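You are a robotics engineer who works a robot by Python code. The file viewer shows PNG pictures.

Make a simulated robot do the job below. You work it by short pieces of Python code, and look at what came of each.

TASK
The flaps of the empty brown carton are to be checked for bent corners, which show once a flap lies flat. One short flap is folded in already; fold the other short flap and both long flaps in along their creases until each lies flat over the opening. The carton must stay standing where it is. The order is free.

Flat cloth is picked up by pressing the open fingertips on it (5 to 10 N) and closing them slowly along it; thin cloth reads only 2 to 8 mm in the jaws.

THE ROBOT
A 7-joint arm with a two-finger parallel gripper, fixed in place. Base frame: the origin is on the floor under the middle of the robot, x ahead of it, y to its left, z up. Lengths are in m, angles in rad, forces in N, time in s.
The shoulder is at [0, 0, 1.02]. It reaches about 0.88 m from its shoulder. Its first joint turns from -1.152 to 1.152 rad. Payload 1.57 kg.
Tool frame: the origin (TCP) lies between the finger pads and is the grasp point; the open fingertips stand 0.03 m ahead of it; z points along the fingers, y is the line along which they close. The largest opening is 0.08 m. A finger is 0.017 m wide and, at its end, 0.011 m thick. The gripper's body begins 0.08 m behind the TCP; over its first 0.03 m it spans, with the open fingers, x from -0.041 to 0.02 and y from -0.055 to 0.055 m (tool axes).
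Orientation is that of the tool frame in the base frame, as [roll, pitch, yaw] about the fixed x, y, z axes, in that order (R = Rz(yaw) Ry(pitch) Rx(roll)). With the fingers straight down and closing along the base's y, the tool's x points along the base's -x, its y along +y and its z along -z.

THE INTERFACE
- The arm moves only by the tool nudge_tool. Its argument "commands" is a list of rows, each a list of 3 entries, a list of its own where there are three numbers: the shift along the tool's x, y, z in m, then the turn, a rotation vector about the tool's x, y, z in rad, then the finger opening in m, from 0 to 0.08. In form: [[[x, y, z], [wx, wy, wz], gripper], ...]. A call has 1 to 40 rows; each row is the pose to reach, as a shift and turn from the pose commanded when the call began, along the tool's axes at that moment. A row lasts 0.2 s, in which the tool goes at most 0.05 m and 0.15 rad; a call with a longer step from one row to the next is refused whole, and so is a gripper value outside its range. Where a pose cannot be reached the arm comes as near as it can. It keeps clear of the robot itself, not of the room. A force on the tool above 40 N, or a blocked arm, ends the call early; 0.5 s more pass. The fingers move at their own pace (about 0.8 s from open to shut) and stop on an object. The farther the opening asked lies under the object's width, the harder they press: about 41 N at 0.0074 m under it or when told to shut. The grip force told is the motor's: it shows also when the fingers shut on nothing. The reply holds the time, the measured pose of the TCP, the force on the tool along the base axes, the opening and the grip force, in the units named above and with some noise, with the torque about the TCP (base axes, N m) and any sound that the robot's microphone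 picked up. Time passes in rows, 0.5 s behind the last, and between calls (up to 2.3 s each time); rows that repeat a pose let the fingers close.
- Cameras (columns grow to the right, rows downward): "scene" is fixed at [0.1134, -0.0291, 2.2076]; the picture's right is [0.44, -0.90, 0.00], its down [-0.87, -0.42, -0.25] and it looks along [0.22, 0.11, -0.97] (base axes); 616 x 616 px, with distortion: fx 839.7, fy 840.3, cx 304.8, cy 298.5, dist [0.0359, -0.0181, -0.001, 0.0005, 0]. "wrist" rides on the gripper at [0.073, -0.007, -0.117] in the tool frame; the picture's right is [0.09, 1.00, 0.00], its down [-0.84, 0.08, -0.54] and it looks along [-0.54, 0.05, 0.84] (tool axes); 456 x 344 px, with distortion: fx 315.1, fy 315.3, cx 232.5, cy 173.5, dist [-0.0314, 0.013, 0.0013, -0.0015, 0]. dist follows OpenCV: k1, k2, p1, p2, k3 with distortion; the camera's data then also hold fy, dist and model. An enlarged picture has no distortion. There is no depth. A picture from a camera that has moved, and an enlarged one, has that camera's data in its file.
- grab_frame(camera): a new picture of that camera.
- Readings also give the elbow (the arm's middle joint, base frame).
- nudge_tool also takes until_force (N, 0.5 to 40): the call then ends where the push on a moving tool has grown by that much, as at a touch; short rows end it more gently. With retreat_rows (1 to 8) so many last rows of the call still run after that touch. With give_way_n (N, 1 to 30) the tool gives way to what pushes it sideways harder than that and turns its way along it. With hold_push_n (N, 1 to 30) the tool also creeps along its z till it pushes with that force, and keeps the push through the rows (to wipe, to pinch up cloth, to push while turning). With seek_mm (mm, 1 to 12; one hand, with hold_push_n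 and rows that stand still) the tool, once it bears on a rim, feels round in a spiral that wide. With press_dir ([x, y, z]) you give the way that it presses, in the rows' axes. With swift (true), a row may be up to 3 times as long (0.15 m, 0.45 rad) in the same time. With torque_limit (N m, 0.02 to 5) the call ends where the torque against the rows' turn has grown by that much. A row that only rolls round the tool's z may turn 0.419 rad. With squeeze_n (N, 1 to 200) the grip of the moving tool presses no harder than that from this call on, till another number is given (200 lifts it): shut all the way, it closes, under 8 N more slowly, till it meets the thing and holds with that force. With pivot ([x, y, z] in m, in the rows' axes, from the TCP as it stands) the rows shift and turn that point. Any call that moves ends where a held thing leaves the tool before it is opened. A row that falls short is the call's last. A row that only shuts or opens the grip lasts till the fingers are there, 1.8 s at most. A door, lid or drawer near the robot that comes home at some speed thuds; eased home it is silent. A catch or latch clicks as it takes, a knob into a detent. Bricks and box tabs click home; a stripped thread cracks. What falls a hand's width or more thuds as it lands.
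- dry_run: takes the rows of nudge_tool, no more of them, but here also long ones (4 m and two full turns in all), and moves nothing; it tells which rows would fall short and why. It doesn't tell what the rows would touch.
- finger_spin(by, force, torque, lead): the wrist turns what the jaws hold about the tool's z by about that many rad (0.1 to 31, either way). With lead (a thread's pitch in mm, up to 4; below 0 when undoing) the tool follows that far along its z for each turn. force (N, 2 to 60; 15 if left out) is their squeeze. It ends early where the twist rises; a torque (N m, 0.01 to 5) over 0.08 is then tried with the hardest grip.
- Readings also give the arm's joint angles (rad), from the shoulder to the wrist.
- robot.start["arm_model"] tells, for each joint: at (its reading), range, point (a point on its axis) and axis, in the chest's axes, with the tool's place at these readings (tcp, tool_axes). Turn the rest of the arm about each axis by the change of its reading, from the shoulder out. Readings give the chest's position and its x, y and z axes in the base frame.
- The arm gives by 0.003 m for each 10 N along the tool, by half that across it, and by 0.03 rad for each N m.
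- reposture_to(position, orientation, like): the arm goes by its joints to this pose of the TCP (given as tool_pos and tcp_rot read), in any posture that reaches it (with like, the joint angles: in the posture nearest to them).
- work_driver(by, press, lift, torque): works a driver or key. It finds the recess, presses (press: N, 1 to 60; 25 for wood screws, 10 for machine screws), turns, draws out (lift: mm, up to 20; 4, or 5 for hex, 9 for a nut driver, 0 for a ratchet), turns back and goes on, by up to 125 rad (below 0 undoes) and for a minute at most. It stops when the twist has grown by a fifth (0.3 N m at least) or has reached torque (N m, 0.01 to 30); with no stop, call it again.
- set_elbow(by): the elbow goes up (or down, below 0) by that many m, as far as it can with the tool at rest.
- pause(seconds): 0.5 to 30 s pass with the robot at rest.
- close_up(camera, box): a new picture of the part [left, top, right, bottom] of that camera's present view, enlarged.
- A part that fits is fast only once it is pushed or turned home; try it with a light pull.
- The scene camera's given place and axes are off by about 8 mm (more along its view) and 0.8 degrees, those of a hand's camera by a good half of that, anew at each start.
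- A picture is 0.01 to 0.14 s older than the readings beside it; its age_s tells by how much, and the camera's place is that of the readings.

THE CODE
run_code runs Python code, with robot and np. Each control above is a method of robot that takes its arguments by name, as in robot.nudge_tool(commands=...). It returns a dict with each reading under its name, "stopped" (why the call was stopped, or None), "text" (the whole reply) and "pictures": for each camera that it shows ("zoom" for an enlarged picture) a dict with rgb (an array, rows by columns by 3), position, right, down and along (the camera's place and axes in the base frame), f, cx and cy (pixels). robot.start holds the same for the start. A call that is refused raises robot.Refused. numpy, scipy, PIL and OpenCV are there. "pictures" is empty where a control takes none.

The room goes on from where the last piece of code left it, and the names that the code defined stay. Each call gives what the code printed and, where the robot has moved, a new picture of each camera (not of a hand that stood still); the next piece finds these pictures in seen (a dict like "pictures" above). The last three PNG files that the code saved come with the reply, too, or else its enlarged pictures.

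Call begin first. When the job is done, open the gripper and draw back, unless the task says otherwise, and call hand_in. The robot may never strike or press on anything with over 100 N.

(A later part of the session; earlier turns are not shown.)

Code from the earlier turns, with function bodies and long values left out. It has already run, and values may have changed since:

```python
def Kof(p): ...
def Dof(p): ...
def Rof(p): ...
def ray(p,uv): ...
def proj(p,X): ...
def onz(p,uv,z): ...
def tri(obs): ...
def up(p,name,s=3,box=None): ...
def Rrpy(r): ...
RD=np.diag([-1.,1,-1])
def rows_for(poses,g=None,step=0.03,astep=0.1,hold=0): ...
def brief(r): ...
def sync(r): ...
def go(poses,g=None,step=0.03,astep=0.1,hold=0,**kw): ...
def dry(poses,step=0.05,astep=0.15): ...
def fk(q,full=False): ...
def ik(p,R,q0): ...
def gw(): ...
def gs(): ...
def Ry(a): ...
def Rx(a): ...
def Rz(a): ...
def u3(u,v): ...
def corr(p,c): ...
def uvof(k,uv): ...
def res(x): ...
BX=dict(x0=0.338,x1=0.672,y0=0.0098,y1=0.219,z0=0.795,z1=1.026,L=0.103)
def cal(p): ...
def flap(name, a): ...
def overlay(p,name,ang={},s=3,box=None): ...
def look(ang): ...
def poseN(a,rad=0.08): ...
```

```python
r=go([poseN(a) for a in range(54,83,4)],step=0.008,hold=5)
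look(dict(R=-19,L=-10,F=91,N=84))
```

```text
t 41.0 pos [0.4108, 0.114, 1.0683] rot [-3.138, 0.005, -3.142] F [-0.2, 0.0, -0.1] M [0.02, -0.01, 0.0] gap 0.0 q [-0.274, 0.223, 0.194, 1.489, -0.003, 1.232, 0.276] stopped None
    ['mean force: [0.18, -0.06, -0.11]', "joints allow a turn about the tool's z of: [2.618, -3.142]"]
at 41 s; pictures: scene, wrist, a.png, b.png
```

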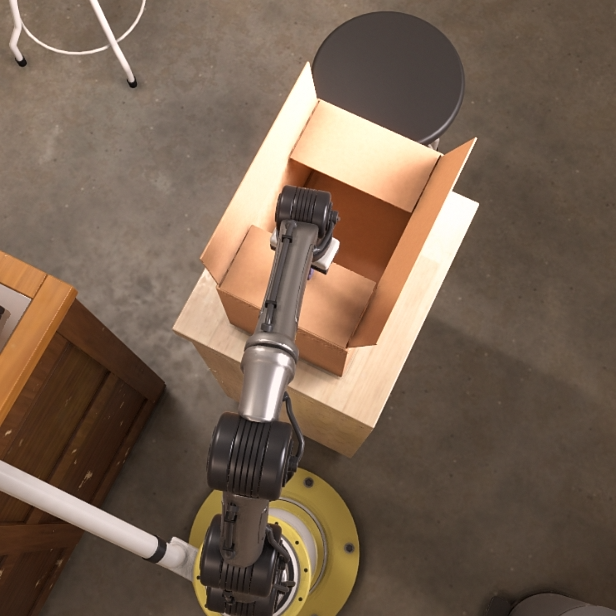

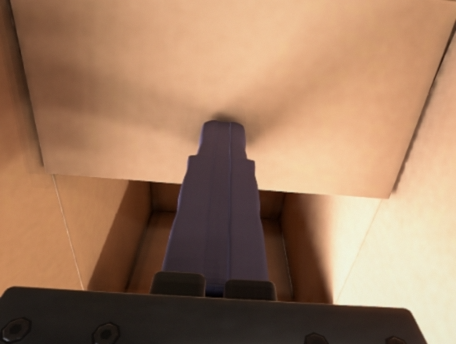

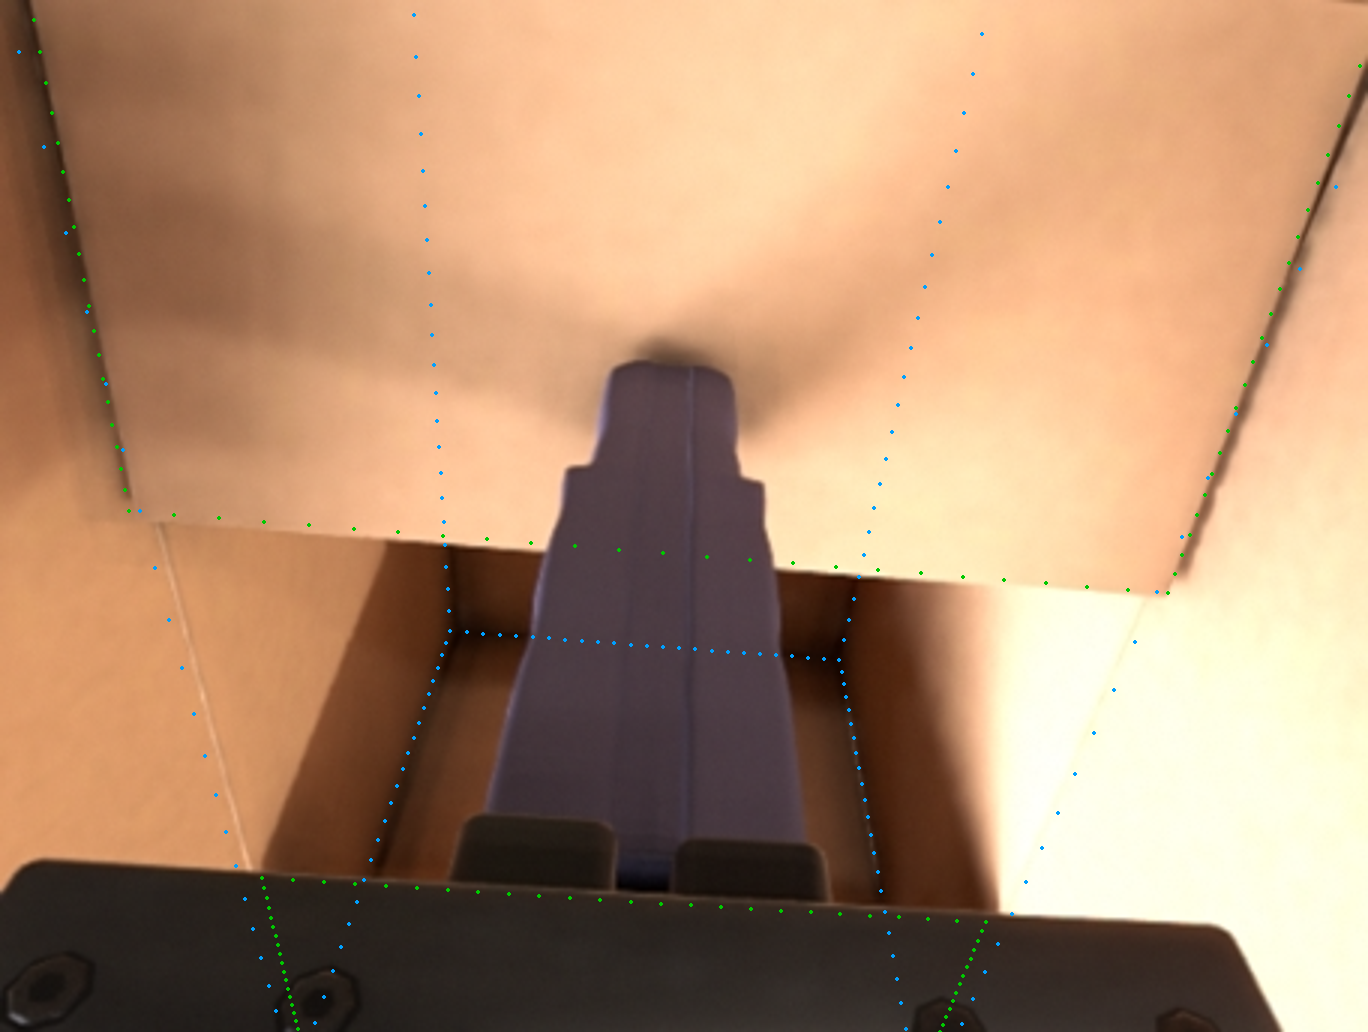

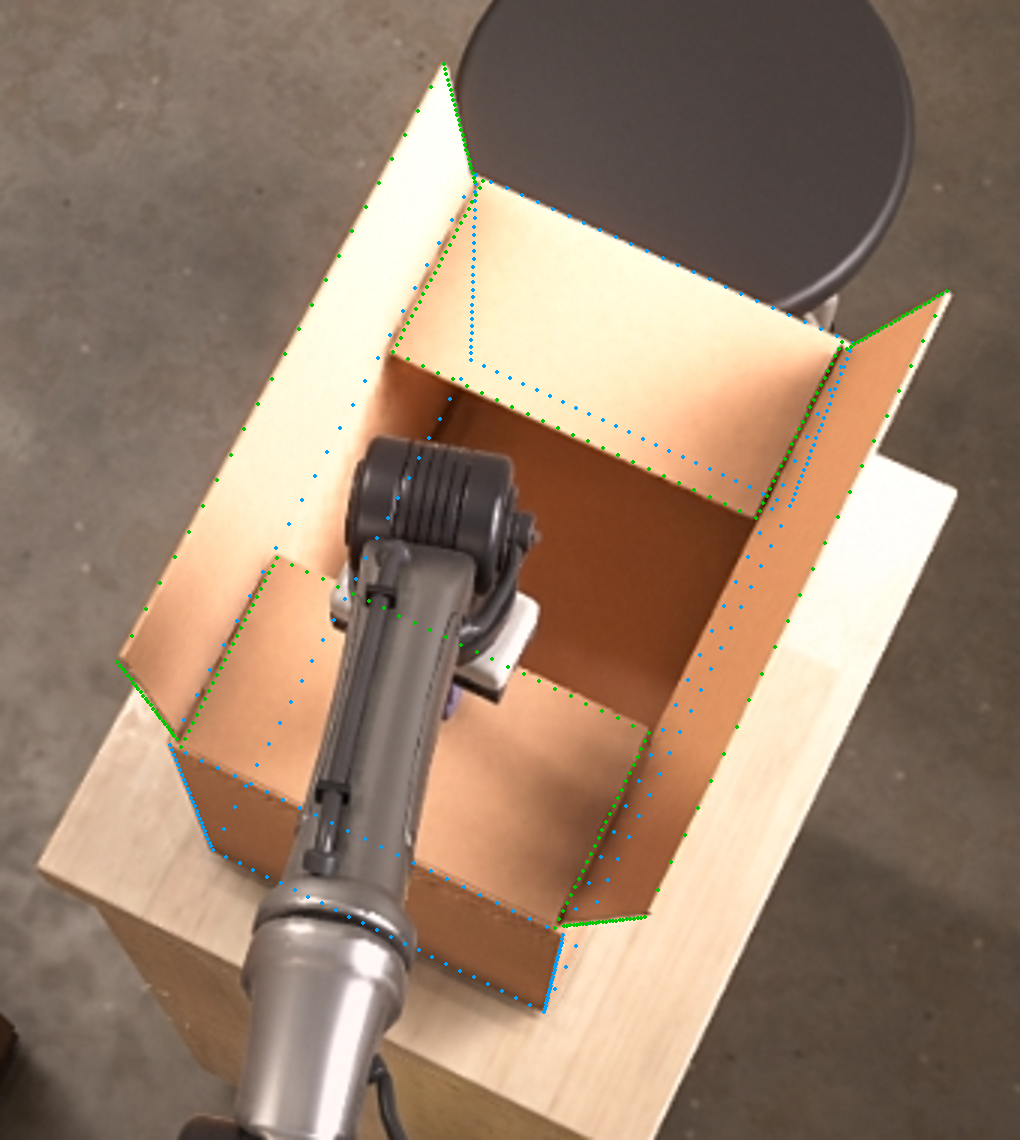

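```python
r=go([([0.411,0.1145,1.0600],RD)],step=0.003,hold=5)
overlay(gw(),'c.png',dict(R=-19,L=-10,F=91,N=90))
r=go([([0.411,0.1145,1.10],RD),([0.39,0.1145,1.20],RD)],step=0.015,hold=5)
look(dict(R=-19,L=-10,F=91,N=90))
```

```text
t 42.7 pos [0.4108, 0.1162, 1.0604] rot [3.14, -0.007, 3.141] F [-0.2, 0.1, -0.8] M [-0.04, -0.04, -0.01] gap 0.0 q [-0.272, 0.232, 0.201, 1.492, 0.003, 1.222, 0.271] stopped None
    ['mean force: [0.27, 0.07, 0.32]', "joints allow a turn about the tool's z of: [2.618, -3.142]"]
t 45.8 pos [0.3889, 0.1134, 1.1988] rot [3.137, 0.001, 3.141] F [-1.0, -0.3, 0.0] M [0.0, 0.02, 0.0] gap 0.0 q [-0.279, 0.232, 0.024, 1.244, 0.005, 1.639, 0.279] stopped None
    ['mean force: [-0.31, 0.08, 0.18]', "joints allow a turn about the tool's z of: [2.618, -3.142]"]
at 46 s; pictures: scene, wrist, c.png, a.png, b.png
```

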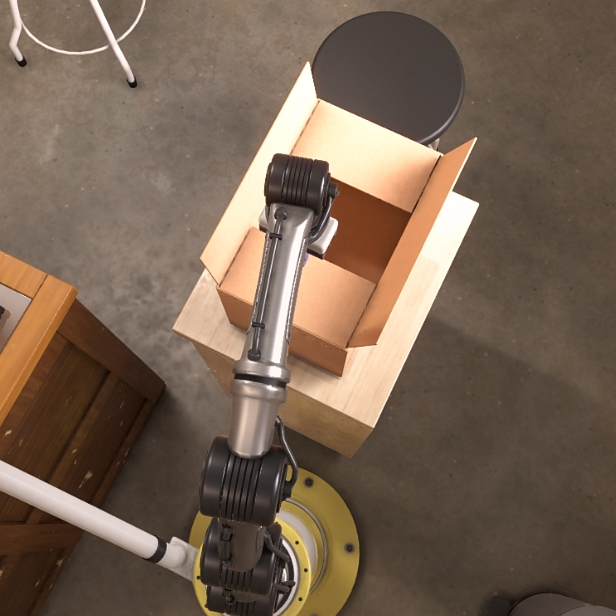

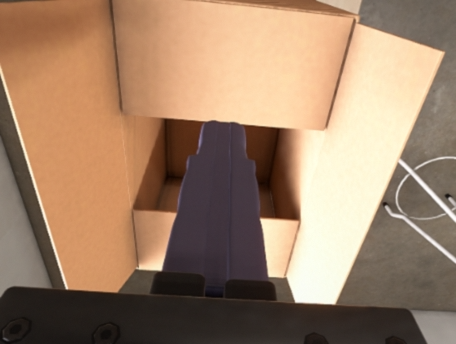

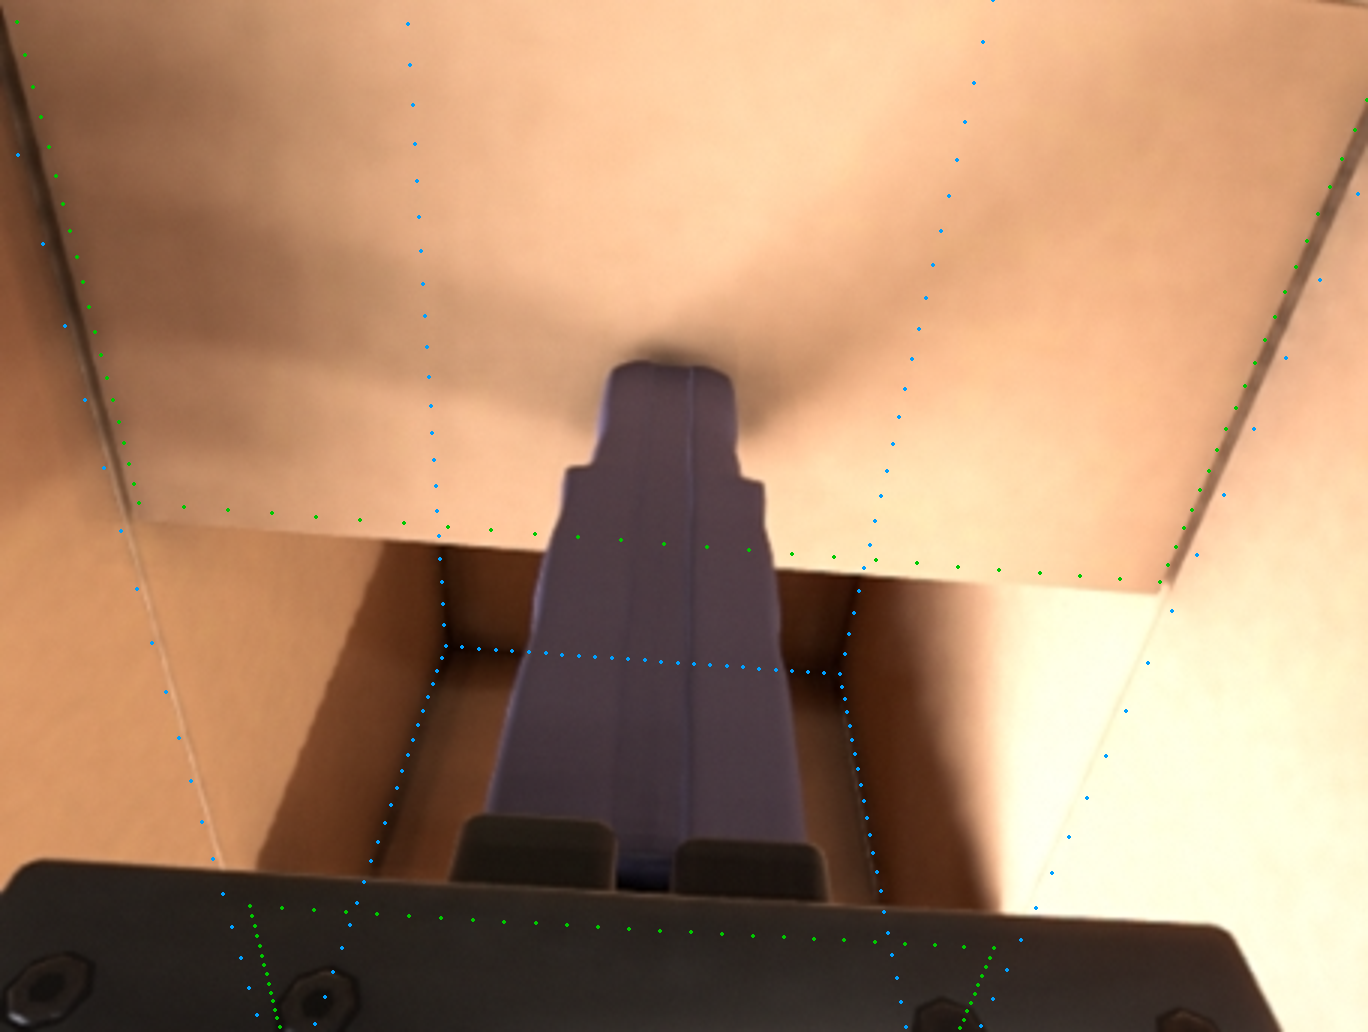

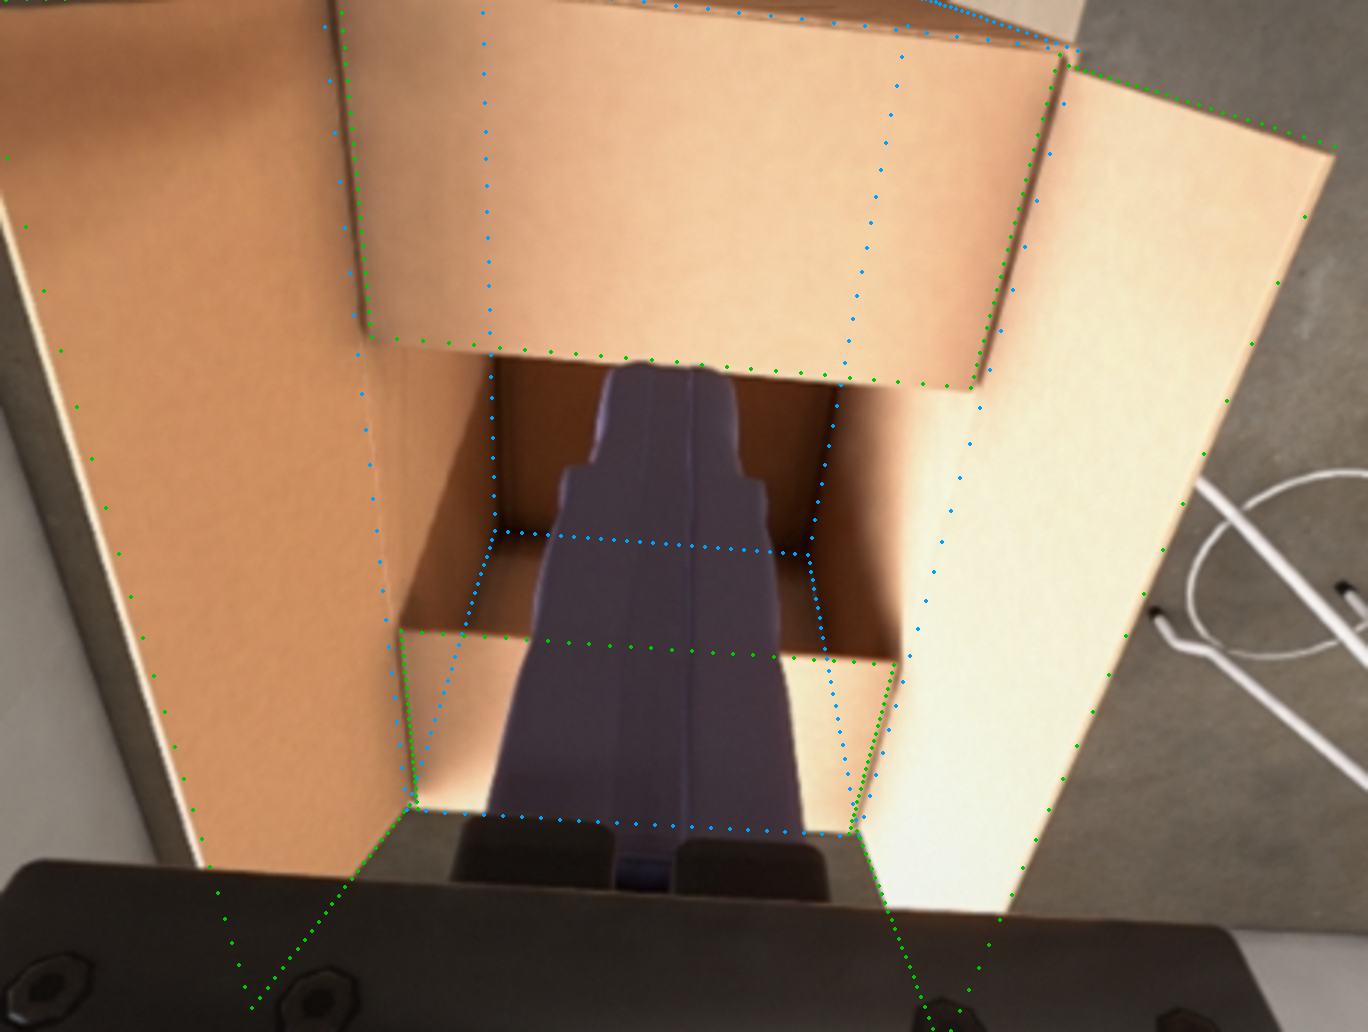

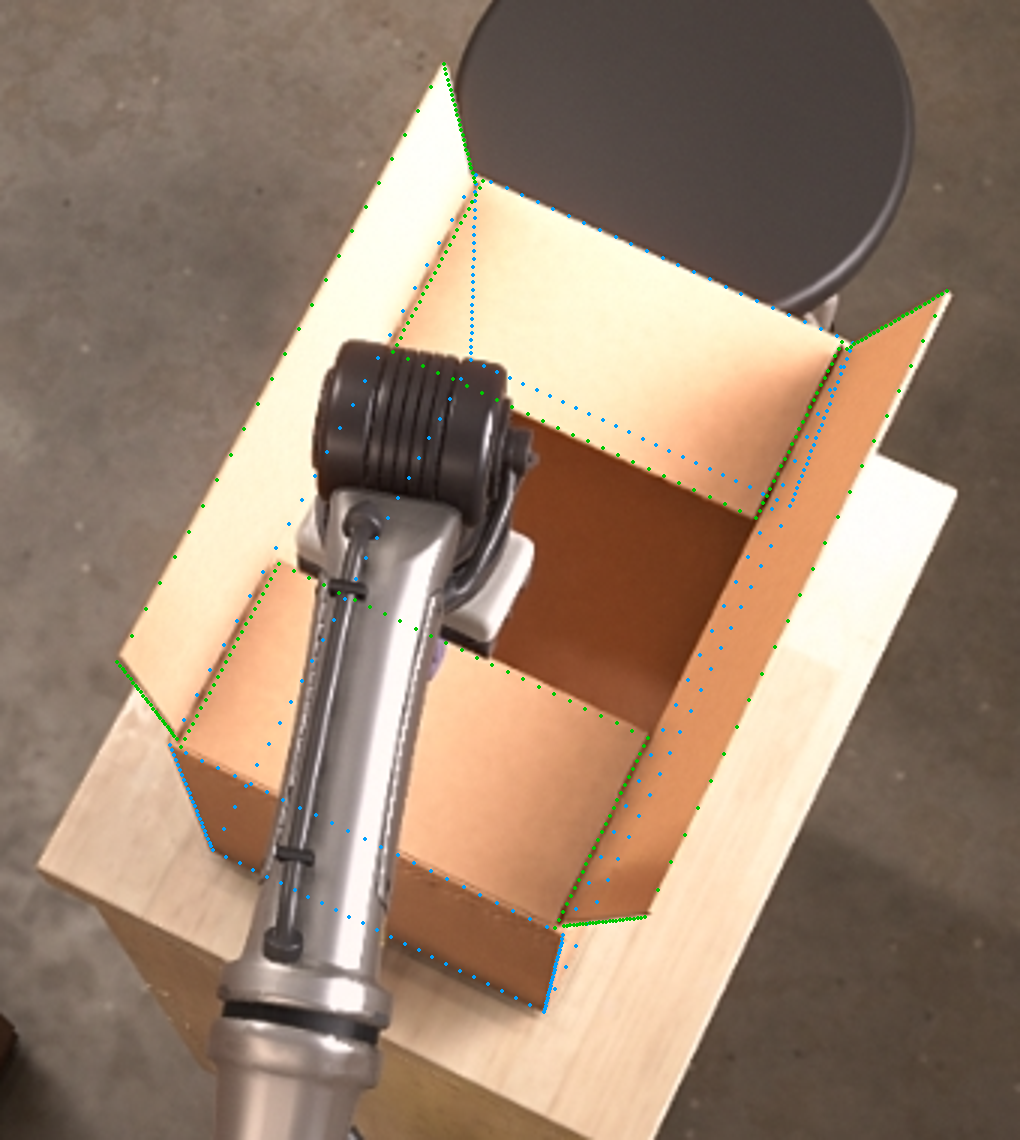

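```python
def poseL(side,a,beta,rad=0.08,off=0.0,x=0.50):
    sg=1 if side=='R' else -1
    a=np.radians(a);h=np.array([x,BX['y0']+.0015 if side=='R' else BX['y1']-.0015,BX['z1']+0.003])
    n=np.array([0,-sg*np.cos(a),np.sin(a)])
    c=h+rad*np.array([0,sg*np.sin(a),np.cos(a)])+(0.0015+0.004+off)*n
    R=Rx(sg*np.radians(beta))@RD
    return (c-R@np.array([0,sg*0.007,0.026]),R)
def bet(a): return float(np.interp(a,[-20,0,60],[25,22,0]))
pre=poseL('R',-19,25,off=0.02);print(pre)
above=(pre[0]+[0,-0.01,0.07],pre[1])
dry([([0.48,0.0,1.21],RD),above,pre]+[poseL('R',a,bet(a)) for a in range(-20,91,10)])
r=go([([0.48,0.0,1.21],RD),above],hold=1)
r=go([pre],step=0.015,hold=3)
look(dict(R=-19,L=-10,F=91,N=90))
```

```text
(array([ 0.5   , -0.0562,  1.1169]), array([[-1.    ,  0.    ,  0.    ],
       [ 0.    ,  0.9063,  0.4226],
       [ 0.    ,  0.4226, -0.9063]]))
20 every row is in reach
t 48.4 pos [0.4997, -0.0663, 1.1892] rot [2.709, 0.003, -3.14] F [0.4, 0.6, 1.1] M [-0.04, 0.02, -0.02] gap 0.0 q [0.307, 0.675, -0.059, 0.738, 0.436, 1.892, -0.192] stopped None
    ["joints allow a turn about the tool's z of: [3.142, -2.793]"]
t 50.0 pos [0.5, -0.056, 1.115] rot [2.705, -0.004, -3.139] F [0.0, -0.1, -0.6] M [-0.01, -0.03, 0.0] gap 0.0 q [0.29, 0.562, 0.077, 1.0, 0.415, 1.634, -0.291] stopped None
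    ['mean force: [0.19, -0.24, -0.49]', "joints allow a turn about the tool's z of: [3.142, -2.618]"]
at 50 s; pictures: scene, wrist, a.png, b.png
```

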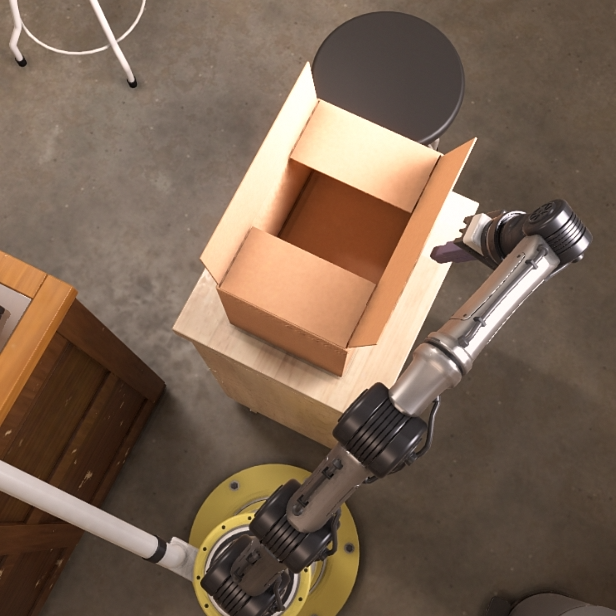

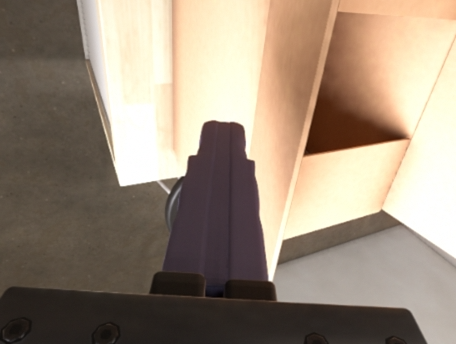

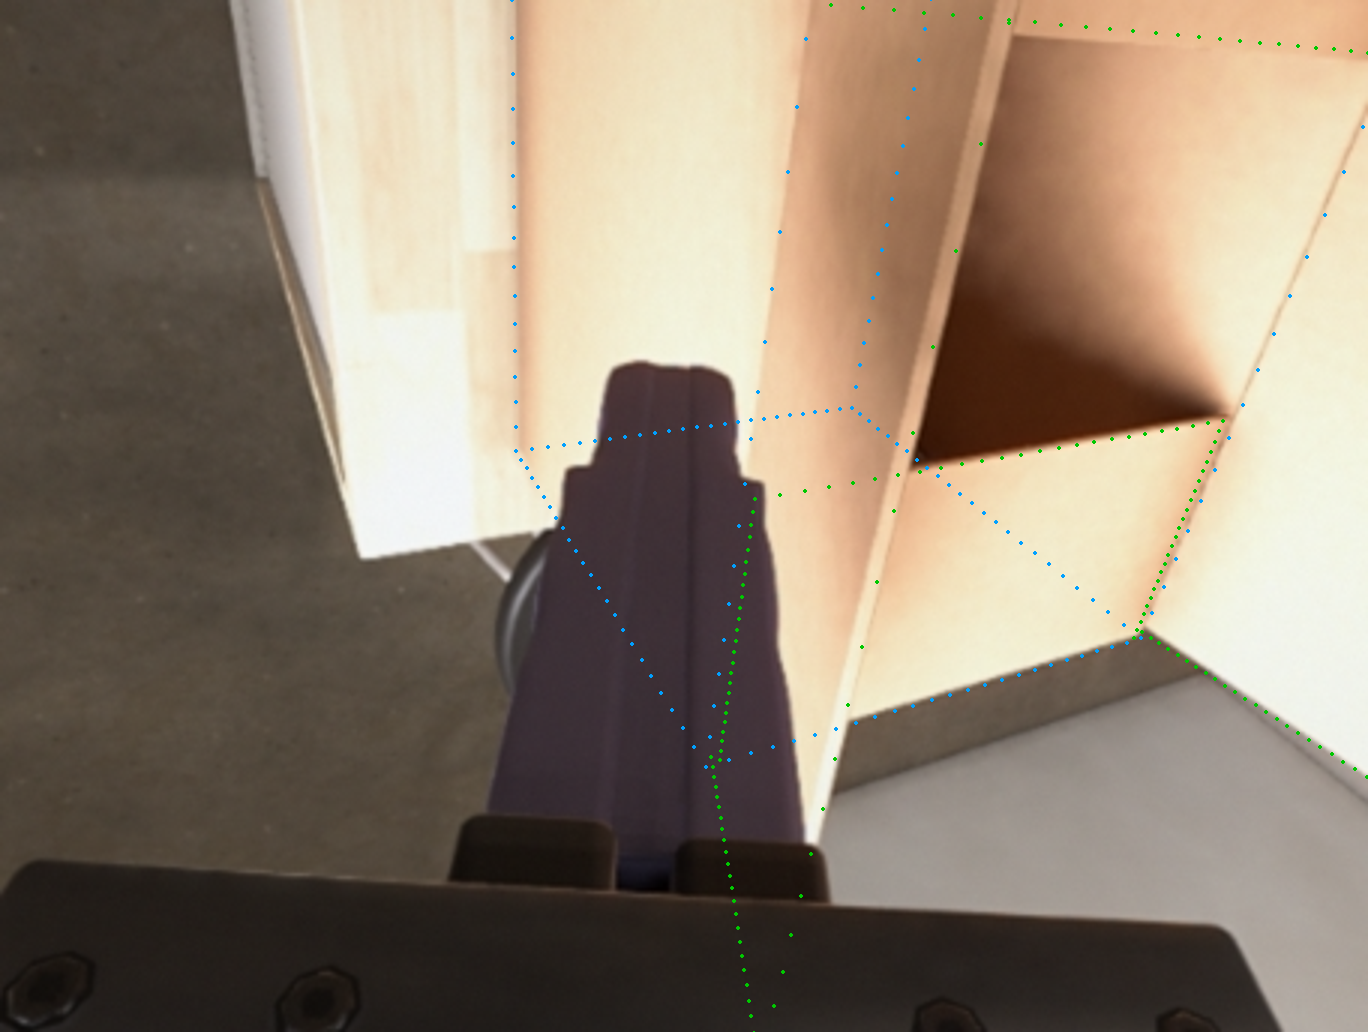

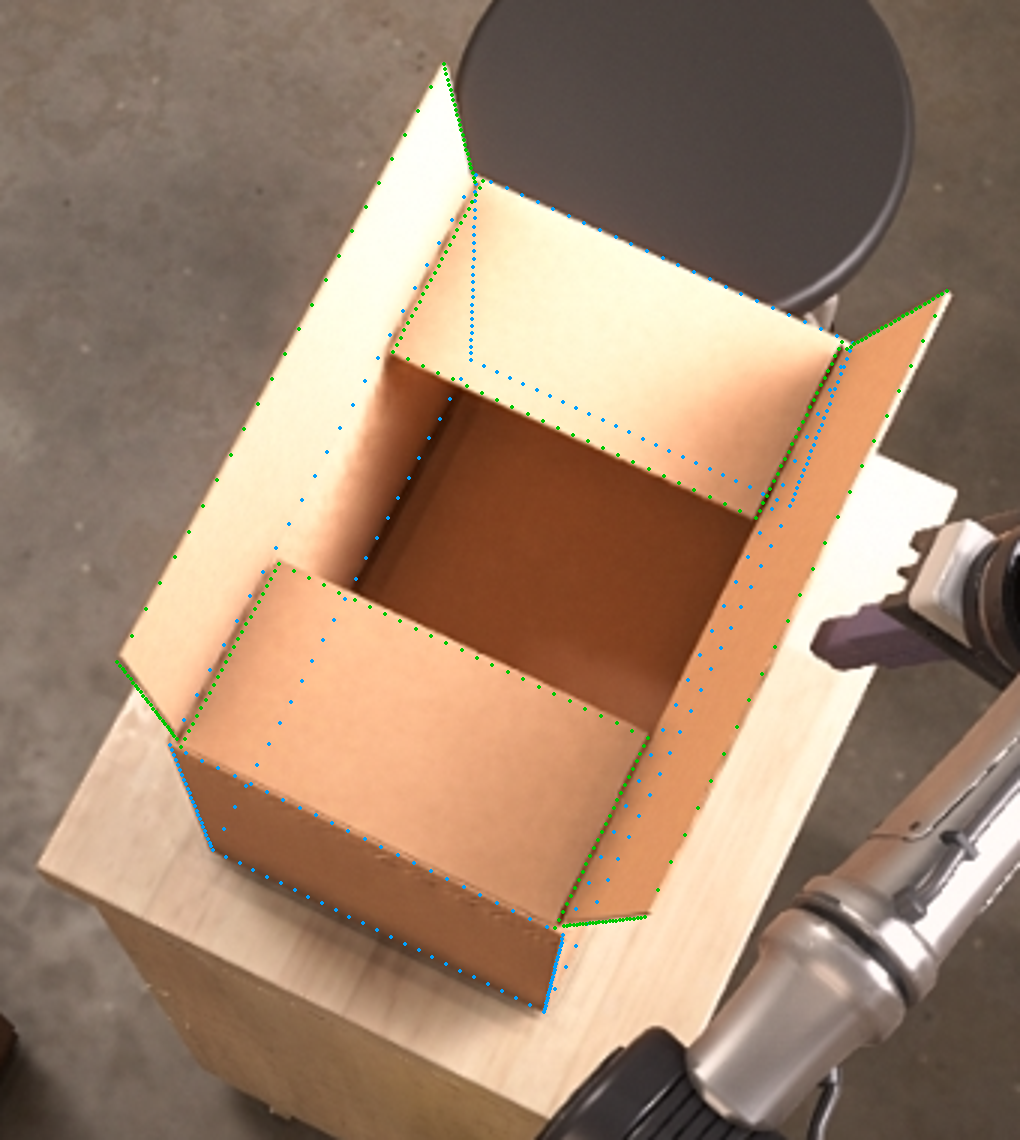

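```python
r=go([poseL('R',a,bet(a)) for a in range(-20,41,4)],step=0.008,hold=5)
look(dict(R=40,L=-10,F=91,N=90))
```

```text
t 54.7 pos [0.5009, 0.0486, 1.1202] rot [3.016, -0.001, -3.139] F [0.3, 0.1, 0.0] M [0.01, 0.02, -0.03] gap 0.0 q [-0.042, 0.489, 0.08, 1.047, 0.126, 1.52, 0.035] stopped None
    ['mean force: [0.11, 0.13, 0.0]', "joints allow a turn about the tool's z of: [2.967, -2.967]"]
at 55 s; pictures: scene, wrist, a.png, b.png
```

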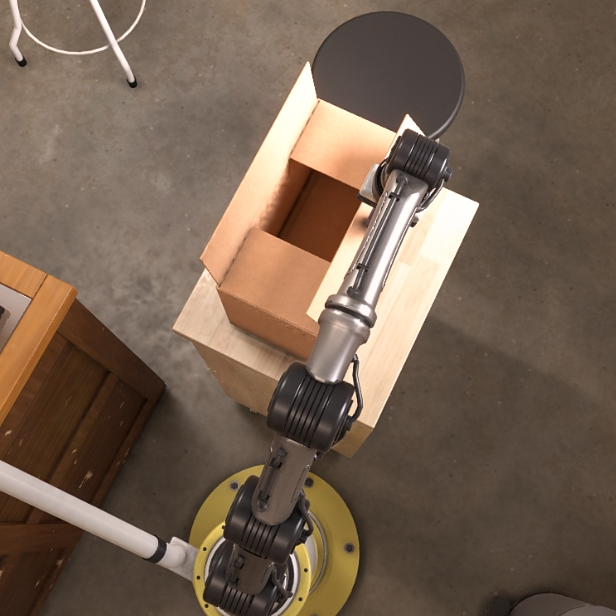

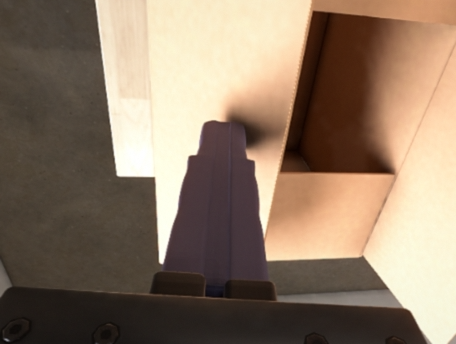

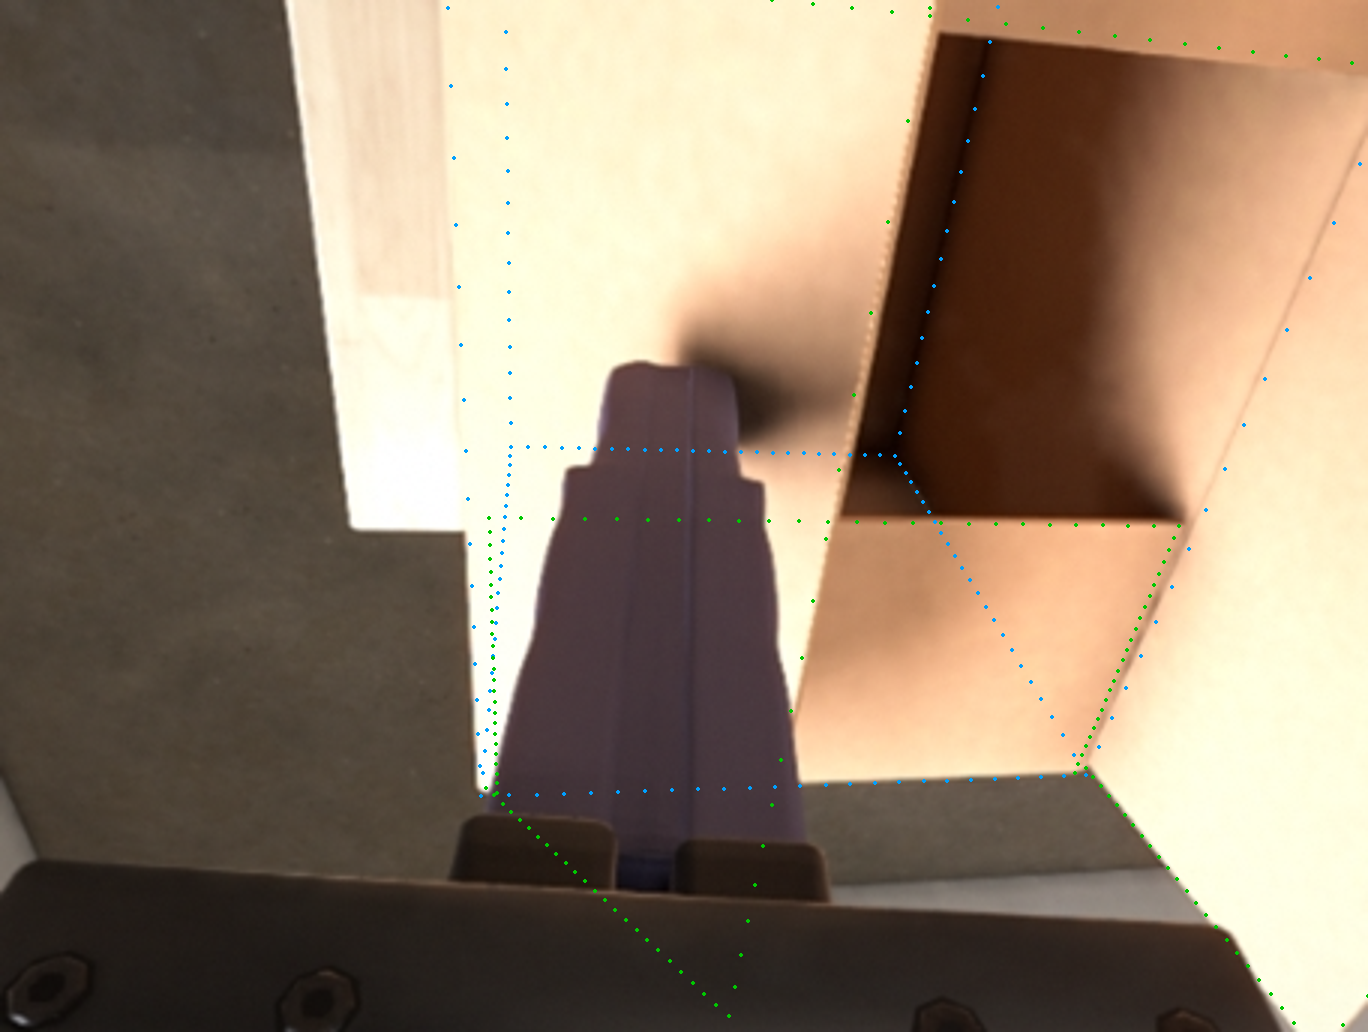

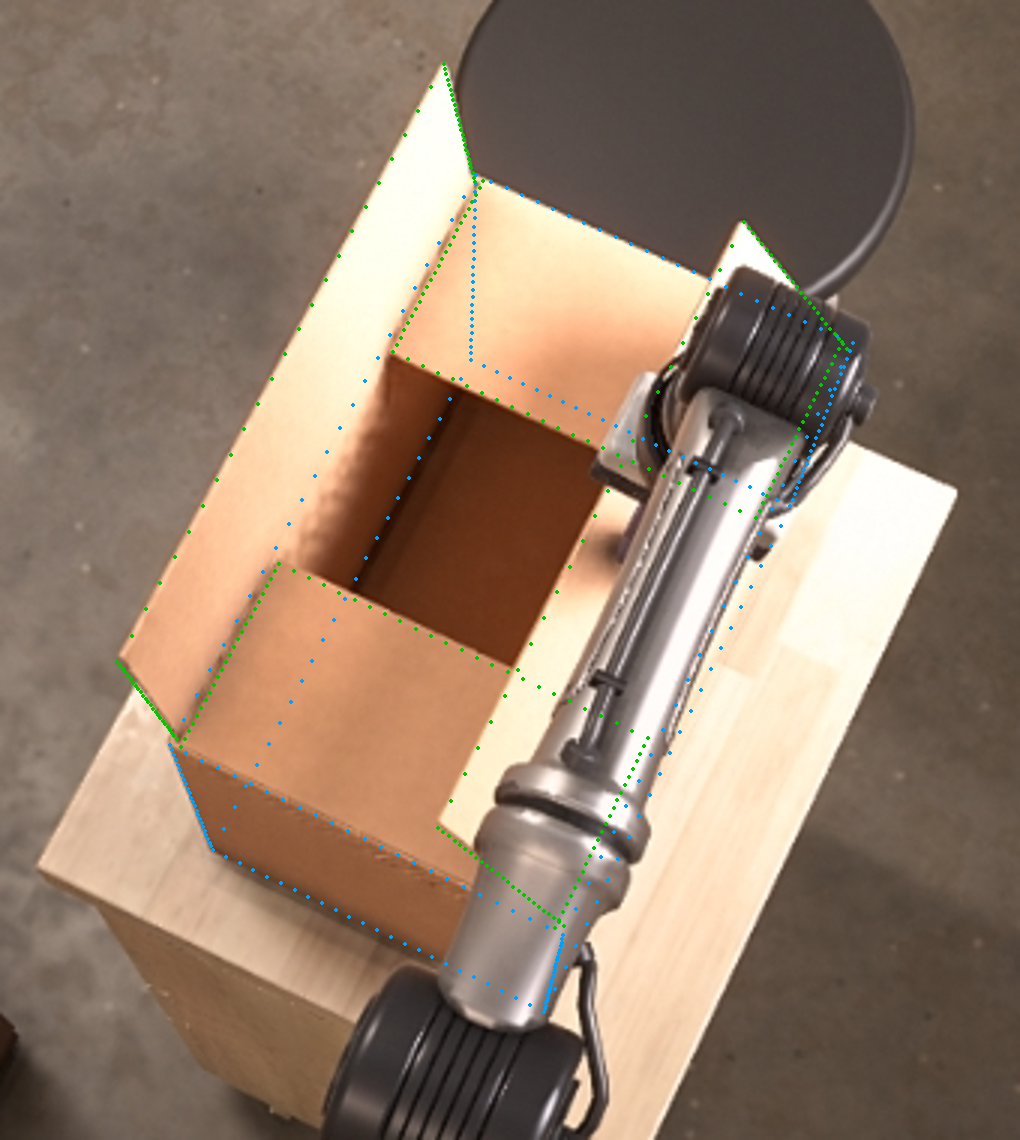

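```python
print(poseL('R',84,0)[0],poseL('R',90,0)[0])
r=go([poseL('R',a,bet(a)) for a in range(44,85,4)],step=0.008,hold=6)
look(dict(R=84,L=-10,F=91,N=90))
```

```text
[0.5    0.0833 1.0688] [0.5    0.0843 1.0605]
t 58.2 pos [0.4997, 0.0838, 1.0686] rot [3.14, 0.004, 3.135] F [-0.6, -0.2, -0.3] M [0.01, 0.01, 0.0] gap 0.0 q [-0.166, 0.473, 0.152, 1.141, 0.002, 1.37, 0.171] stopped None
    ['mean force: [0.18, 0.11, 0.18]', "joints allow a turn about the tool's z of: [2.793, -3.142]"]
at 58 s; pictures: scene, wrist, a.png, b.png
```

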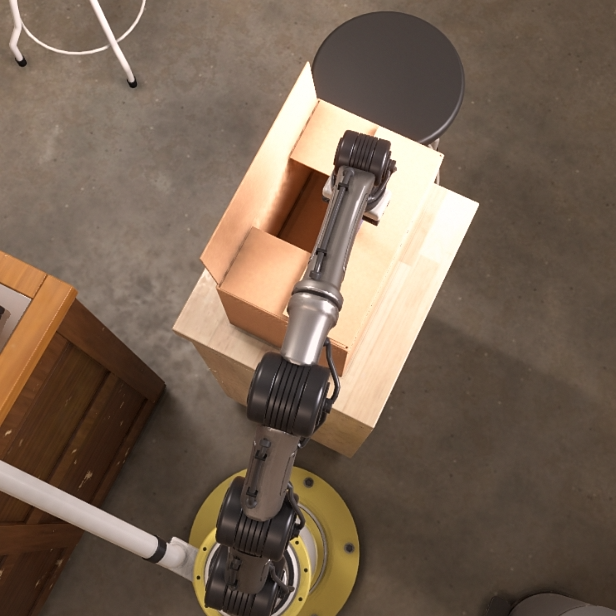

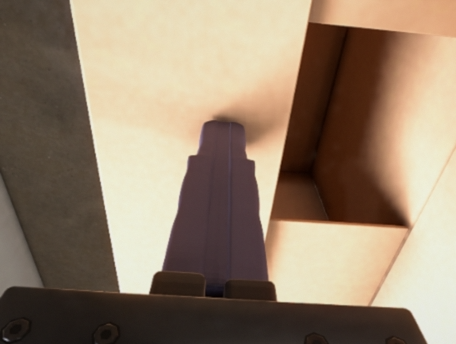

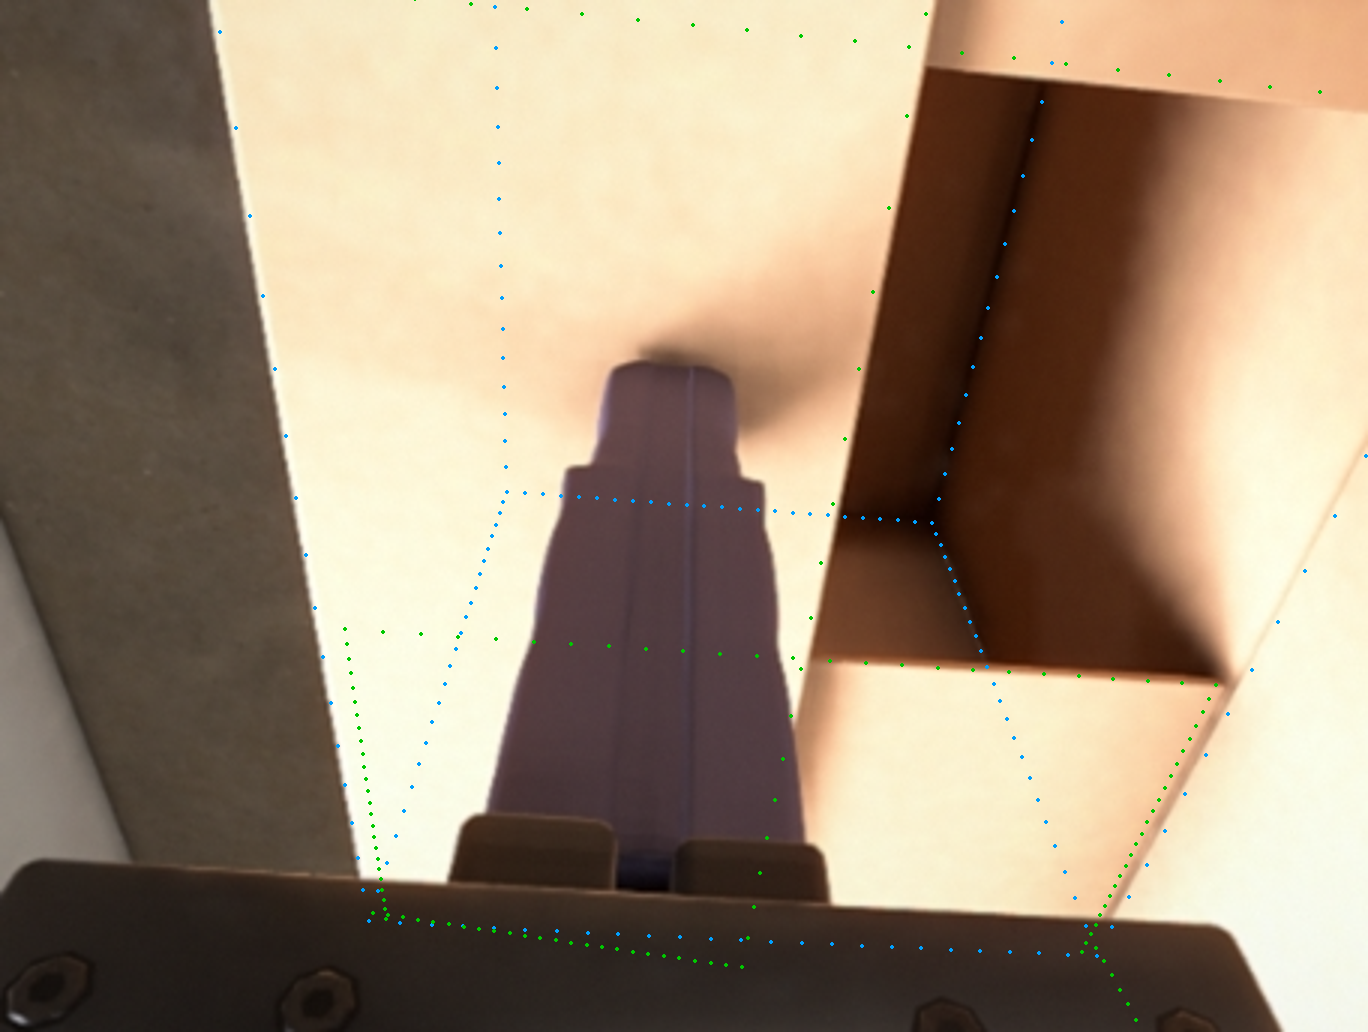

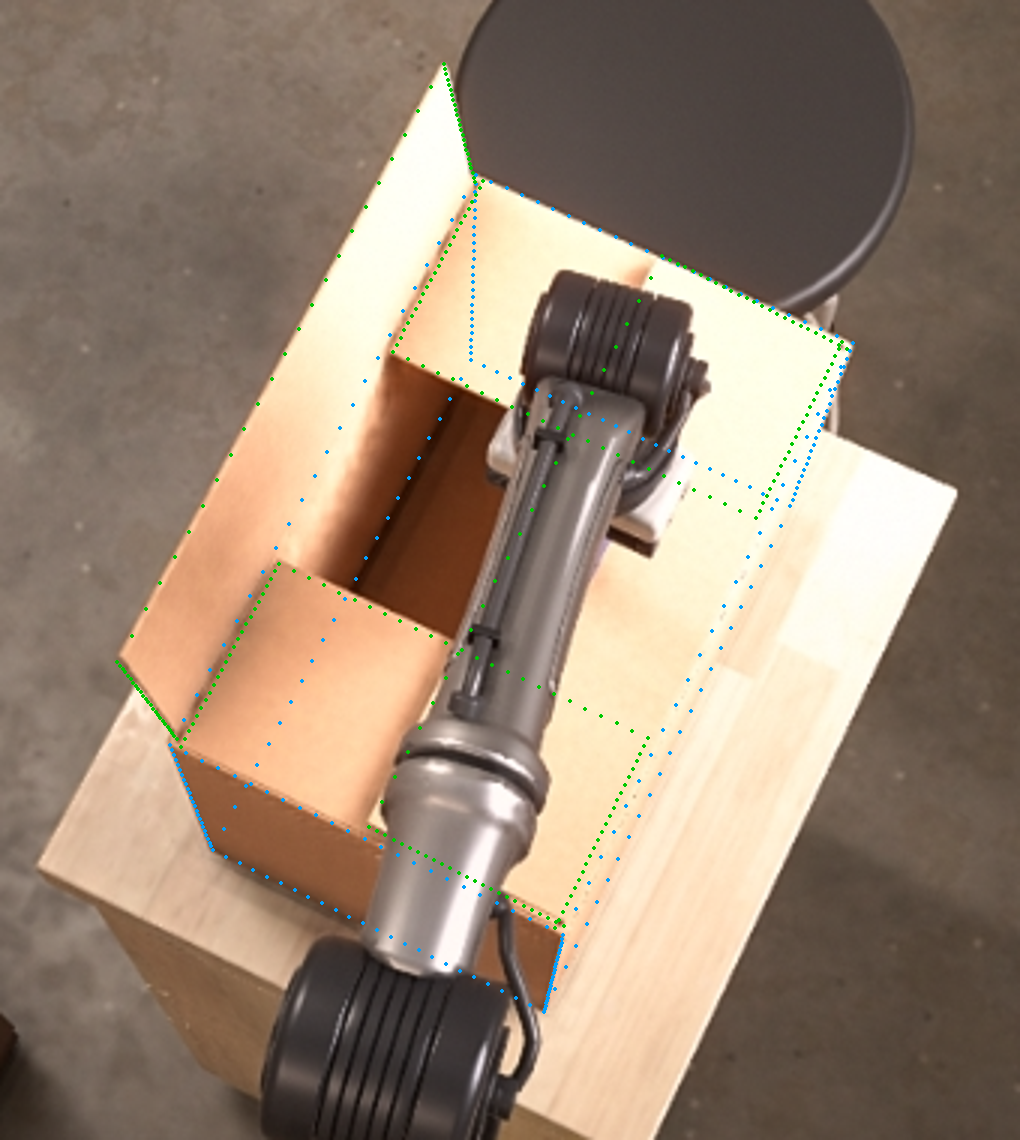

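```python
for z in (1.065,1.063,1.0615):
    r=go([([0.50,0.0843,z],RD)],step=0.002,hold=8)
    mf=r.get('mean force'); 
    if mf is not None and mf[2]>1.5: break
look(dict(R=90,L=-10,F=91,N=90))
```

```text
t 60.3 pos [0.5004, 0.0847, 1.0656] rot [-3.14, -0.004, -3.138] F [-0.3, 0.5, -0.7] M [0.02, 0.0, 0.0] gap 0.0 q [-0.168, 0.482, 0.152, 1.134, -0.002, 1.375, 0.164] stopped None
    ['mean force: [-0.05, 0.36, 0.01]', "joints allow a turn about the tool's z of: [2.793, -3.142]"]
t 62.4 pos [0.4995, 0.0842, 1.0621] rot [3.14, 0.003, -3.14] F [-0.3, 0.3, 0.6] M [-0.01, -0.03, 0.01] gap 0.0 q [-0.166, 0.473, 0.161, 1.15, 0.002, 1.353, 0.162] stopped None
    ['mean force: [0.03, 0.09, 0.01]', "joints allow a turn about the tool's z of: [2.793, -3.142]"]
t 64.3 pos [0.5005, 0.083, 1.0619] rot [3.141, -0.002, 3.137] F [-0.5, -0.5, 0.0] M [0.01, 0.0, -0.03] gap 0.0 q [-0.164, 0.48, 0.157, 1.143, 0.0, 1.363, 0.168] stopped None
    ['mean force: [0.09, 0.06, -0.09]', "joints allow a turn about the tool's z of: [2.793, -3.142]"]
at 64 s; pictures: scene, wrist, a.png, b.png
```

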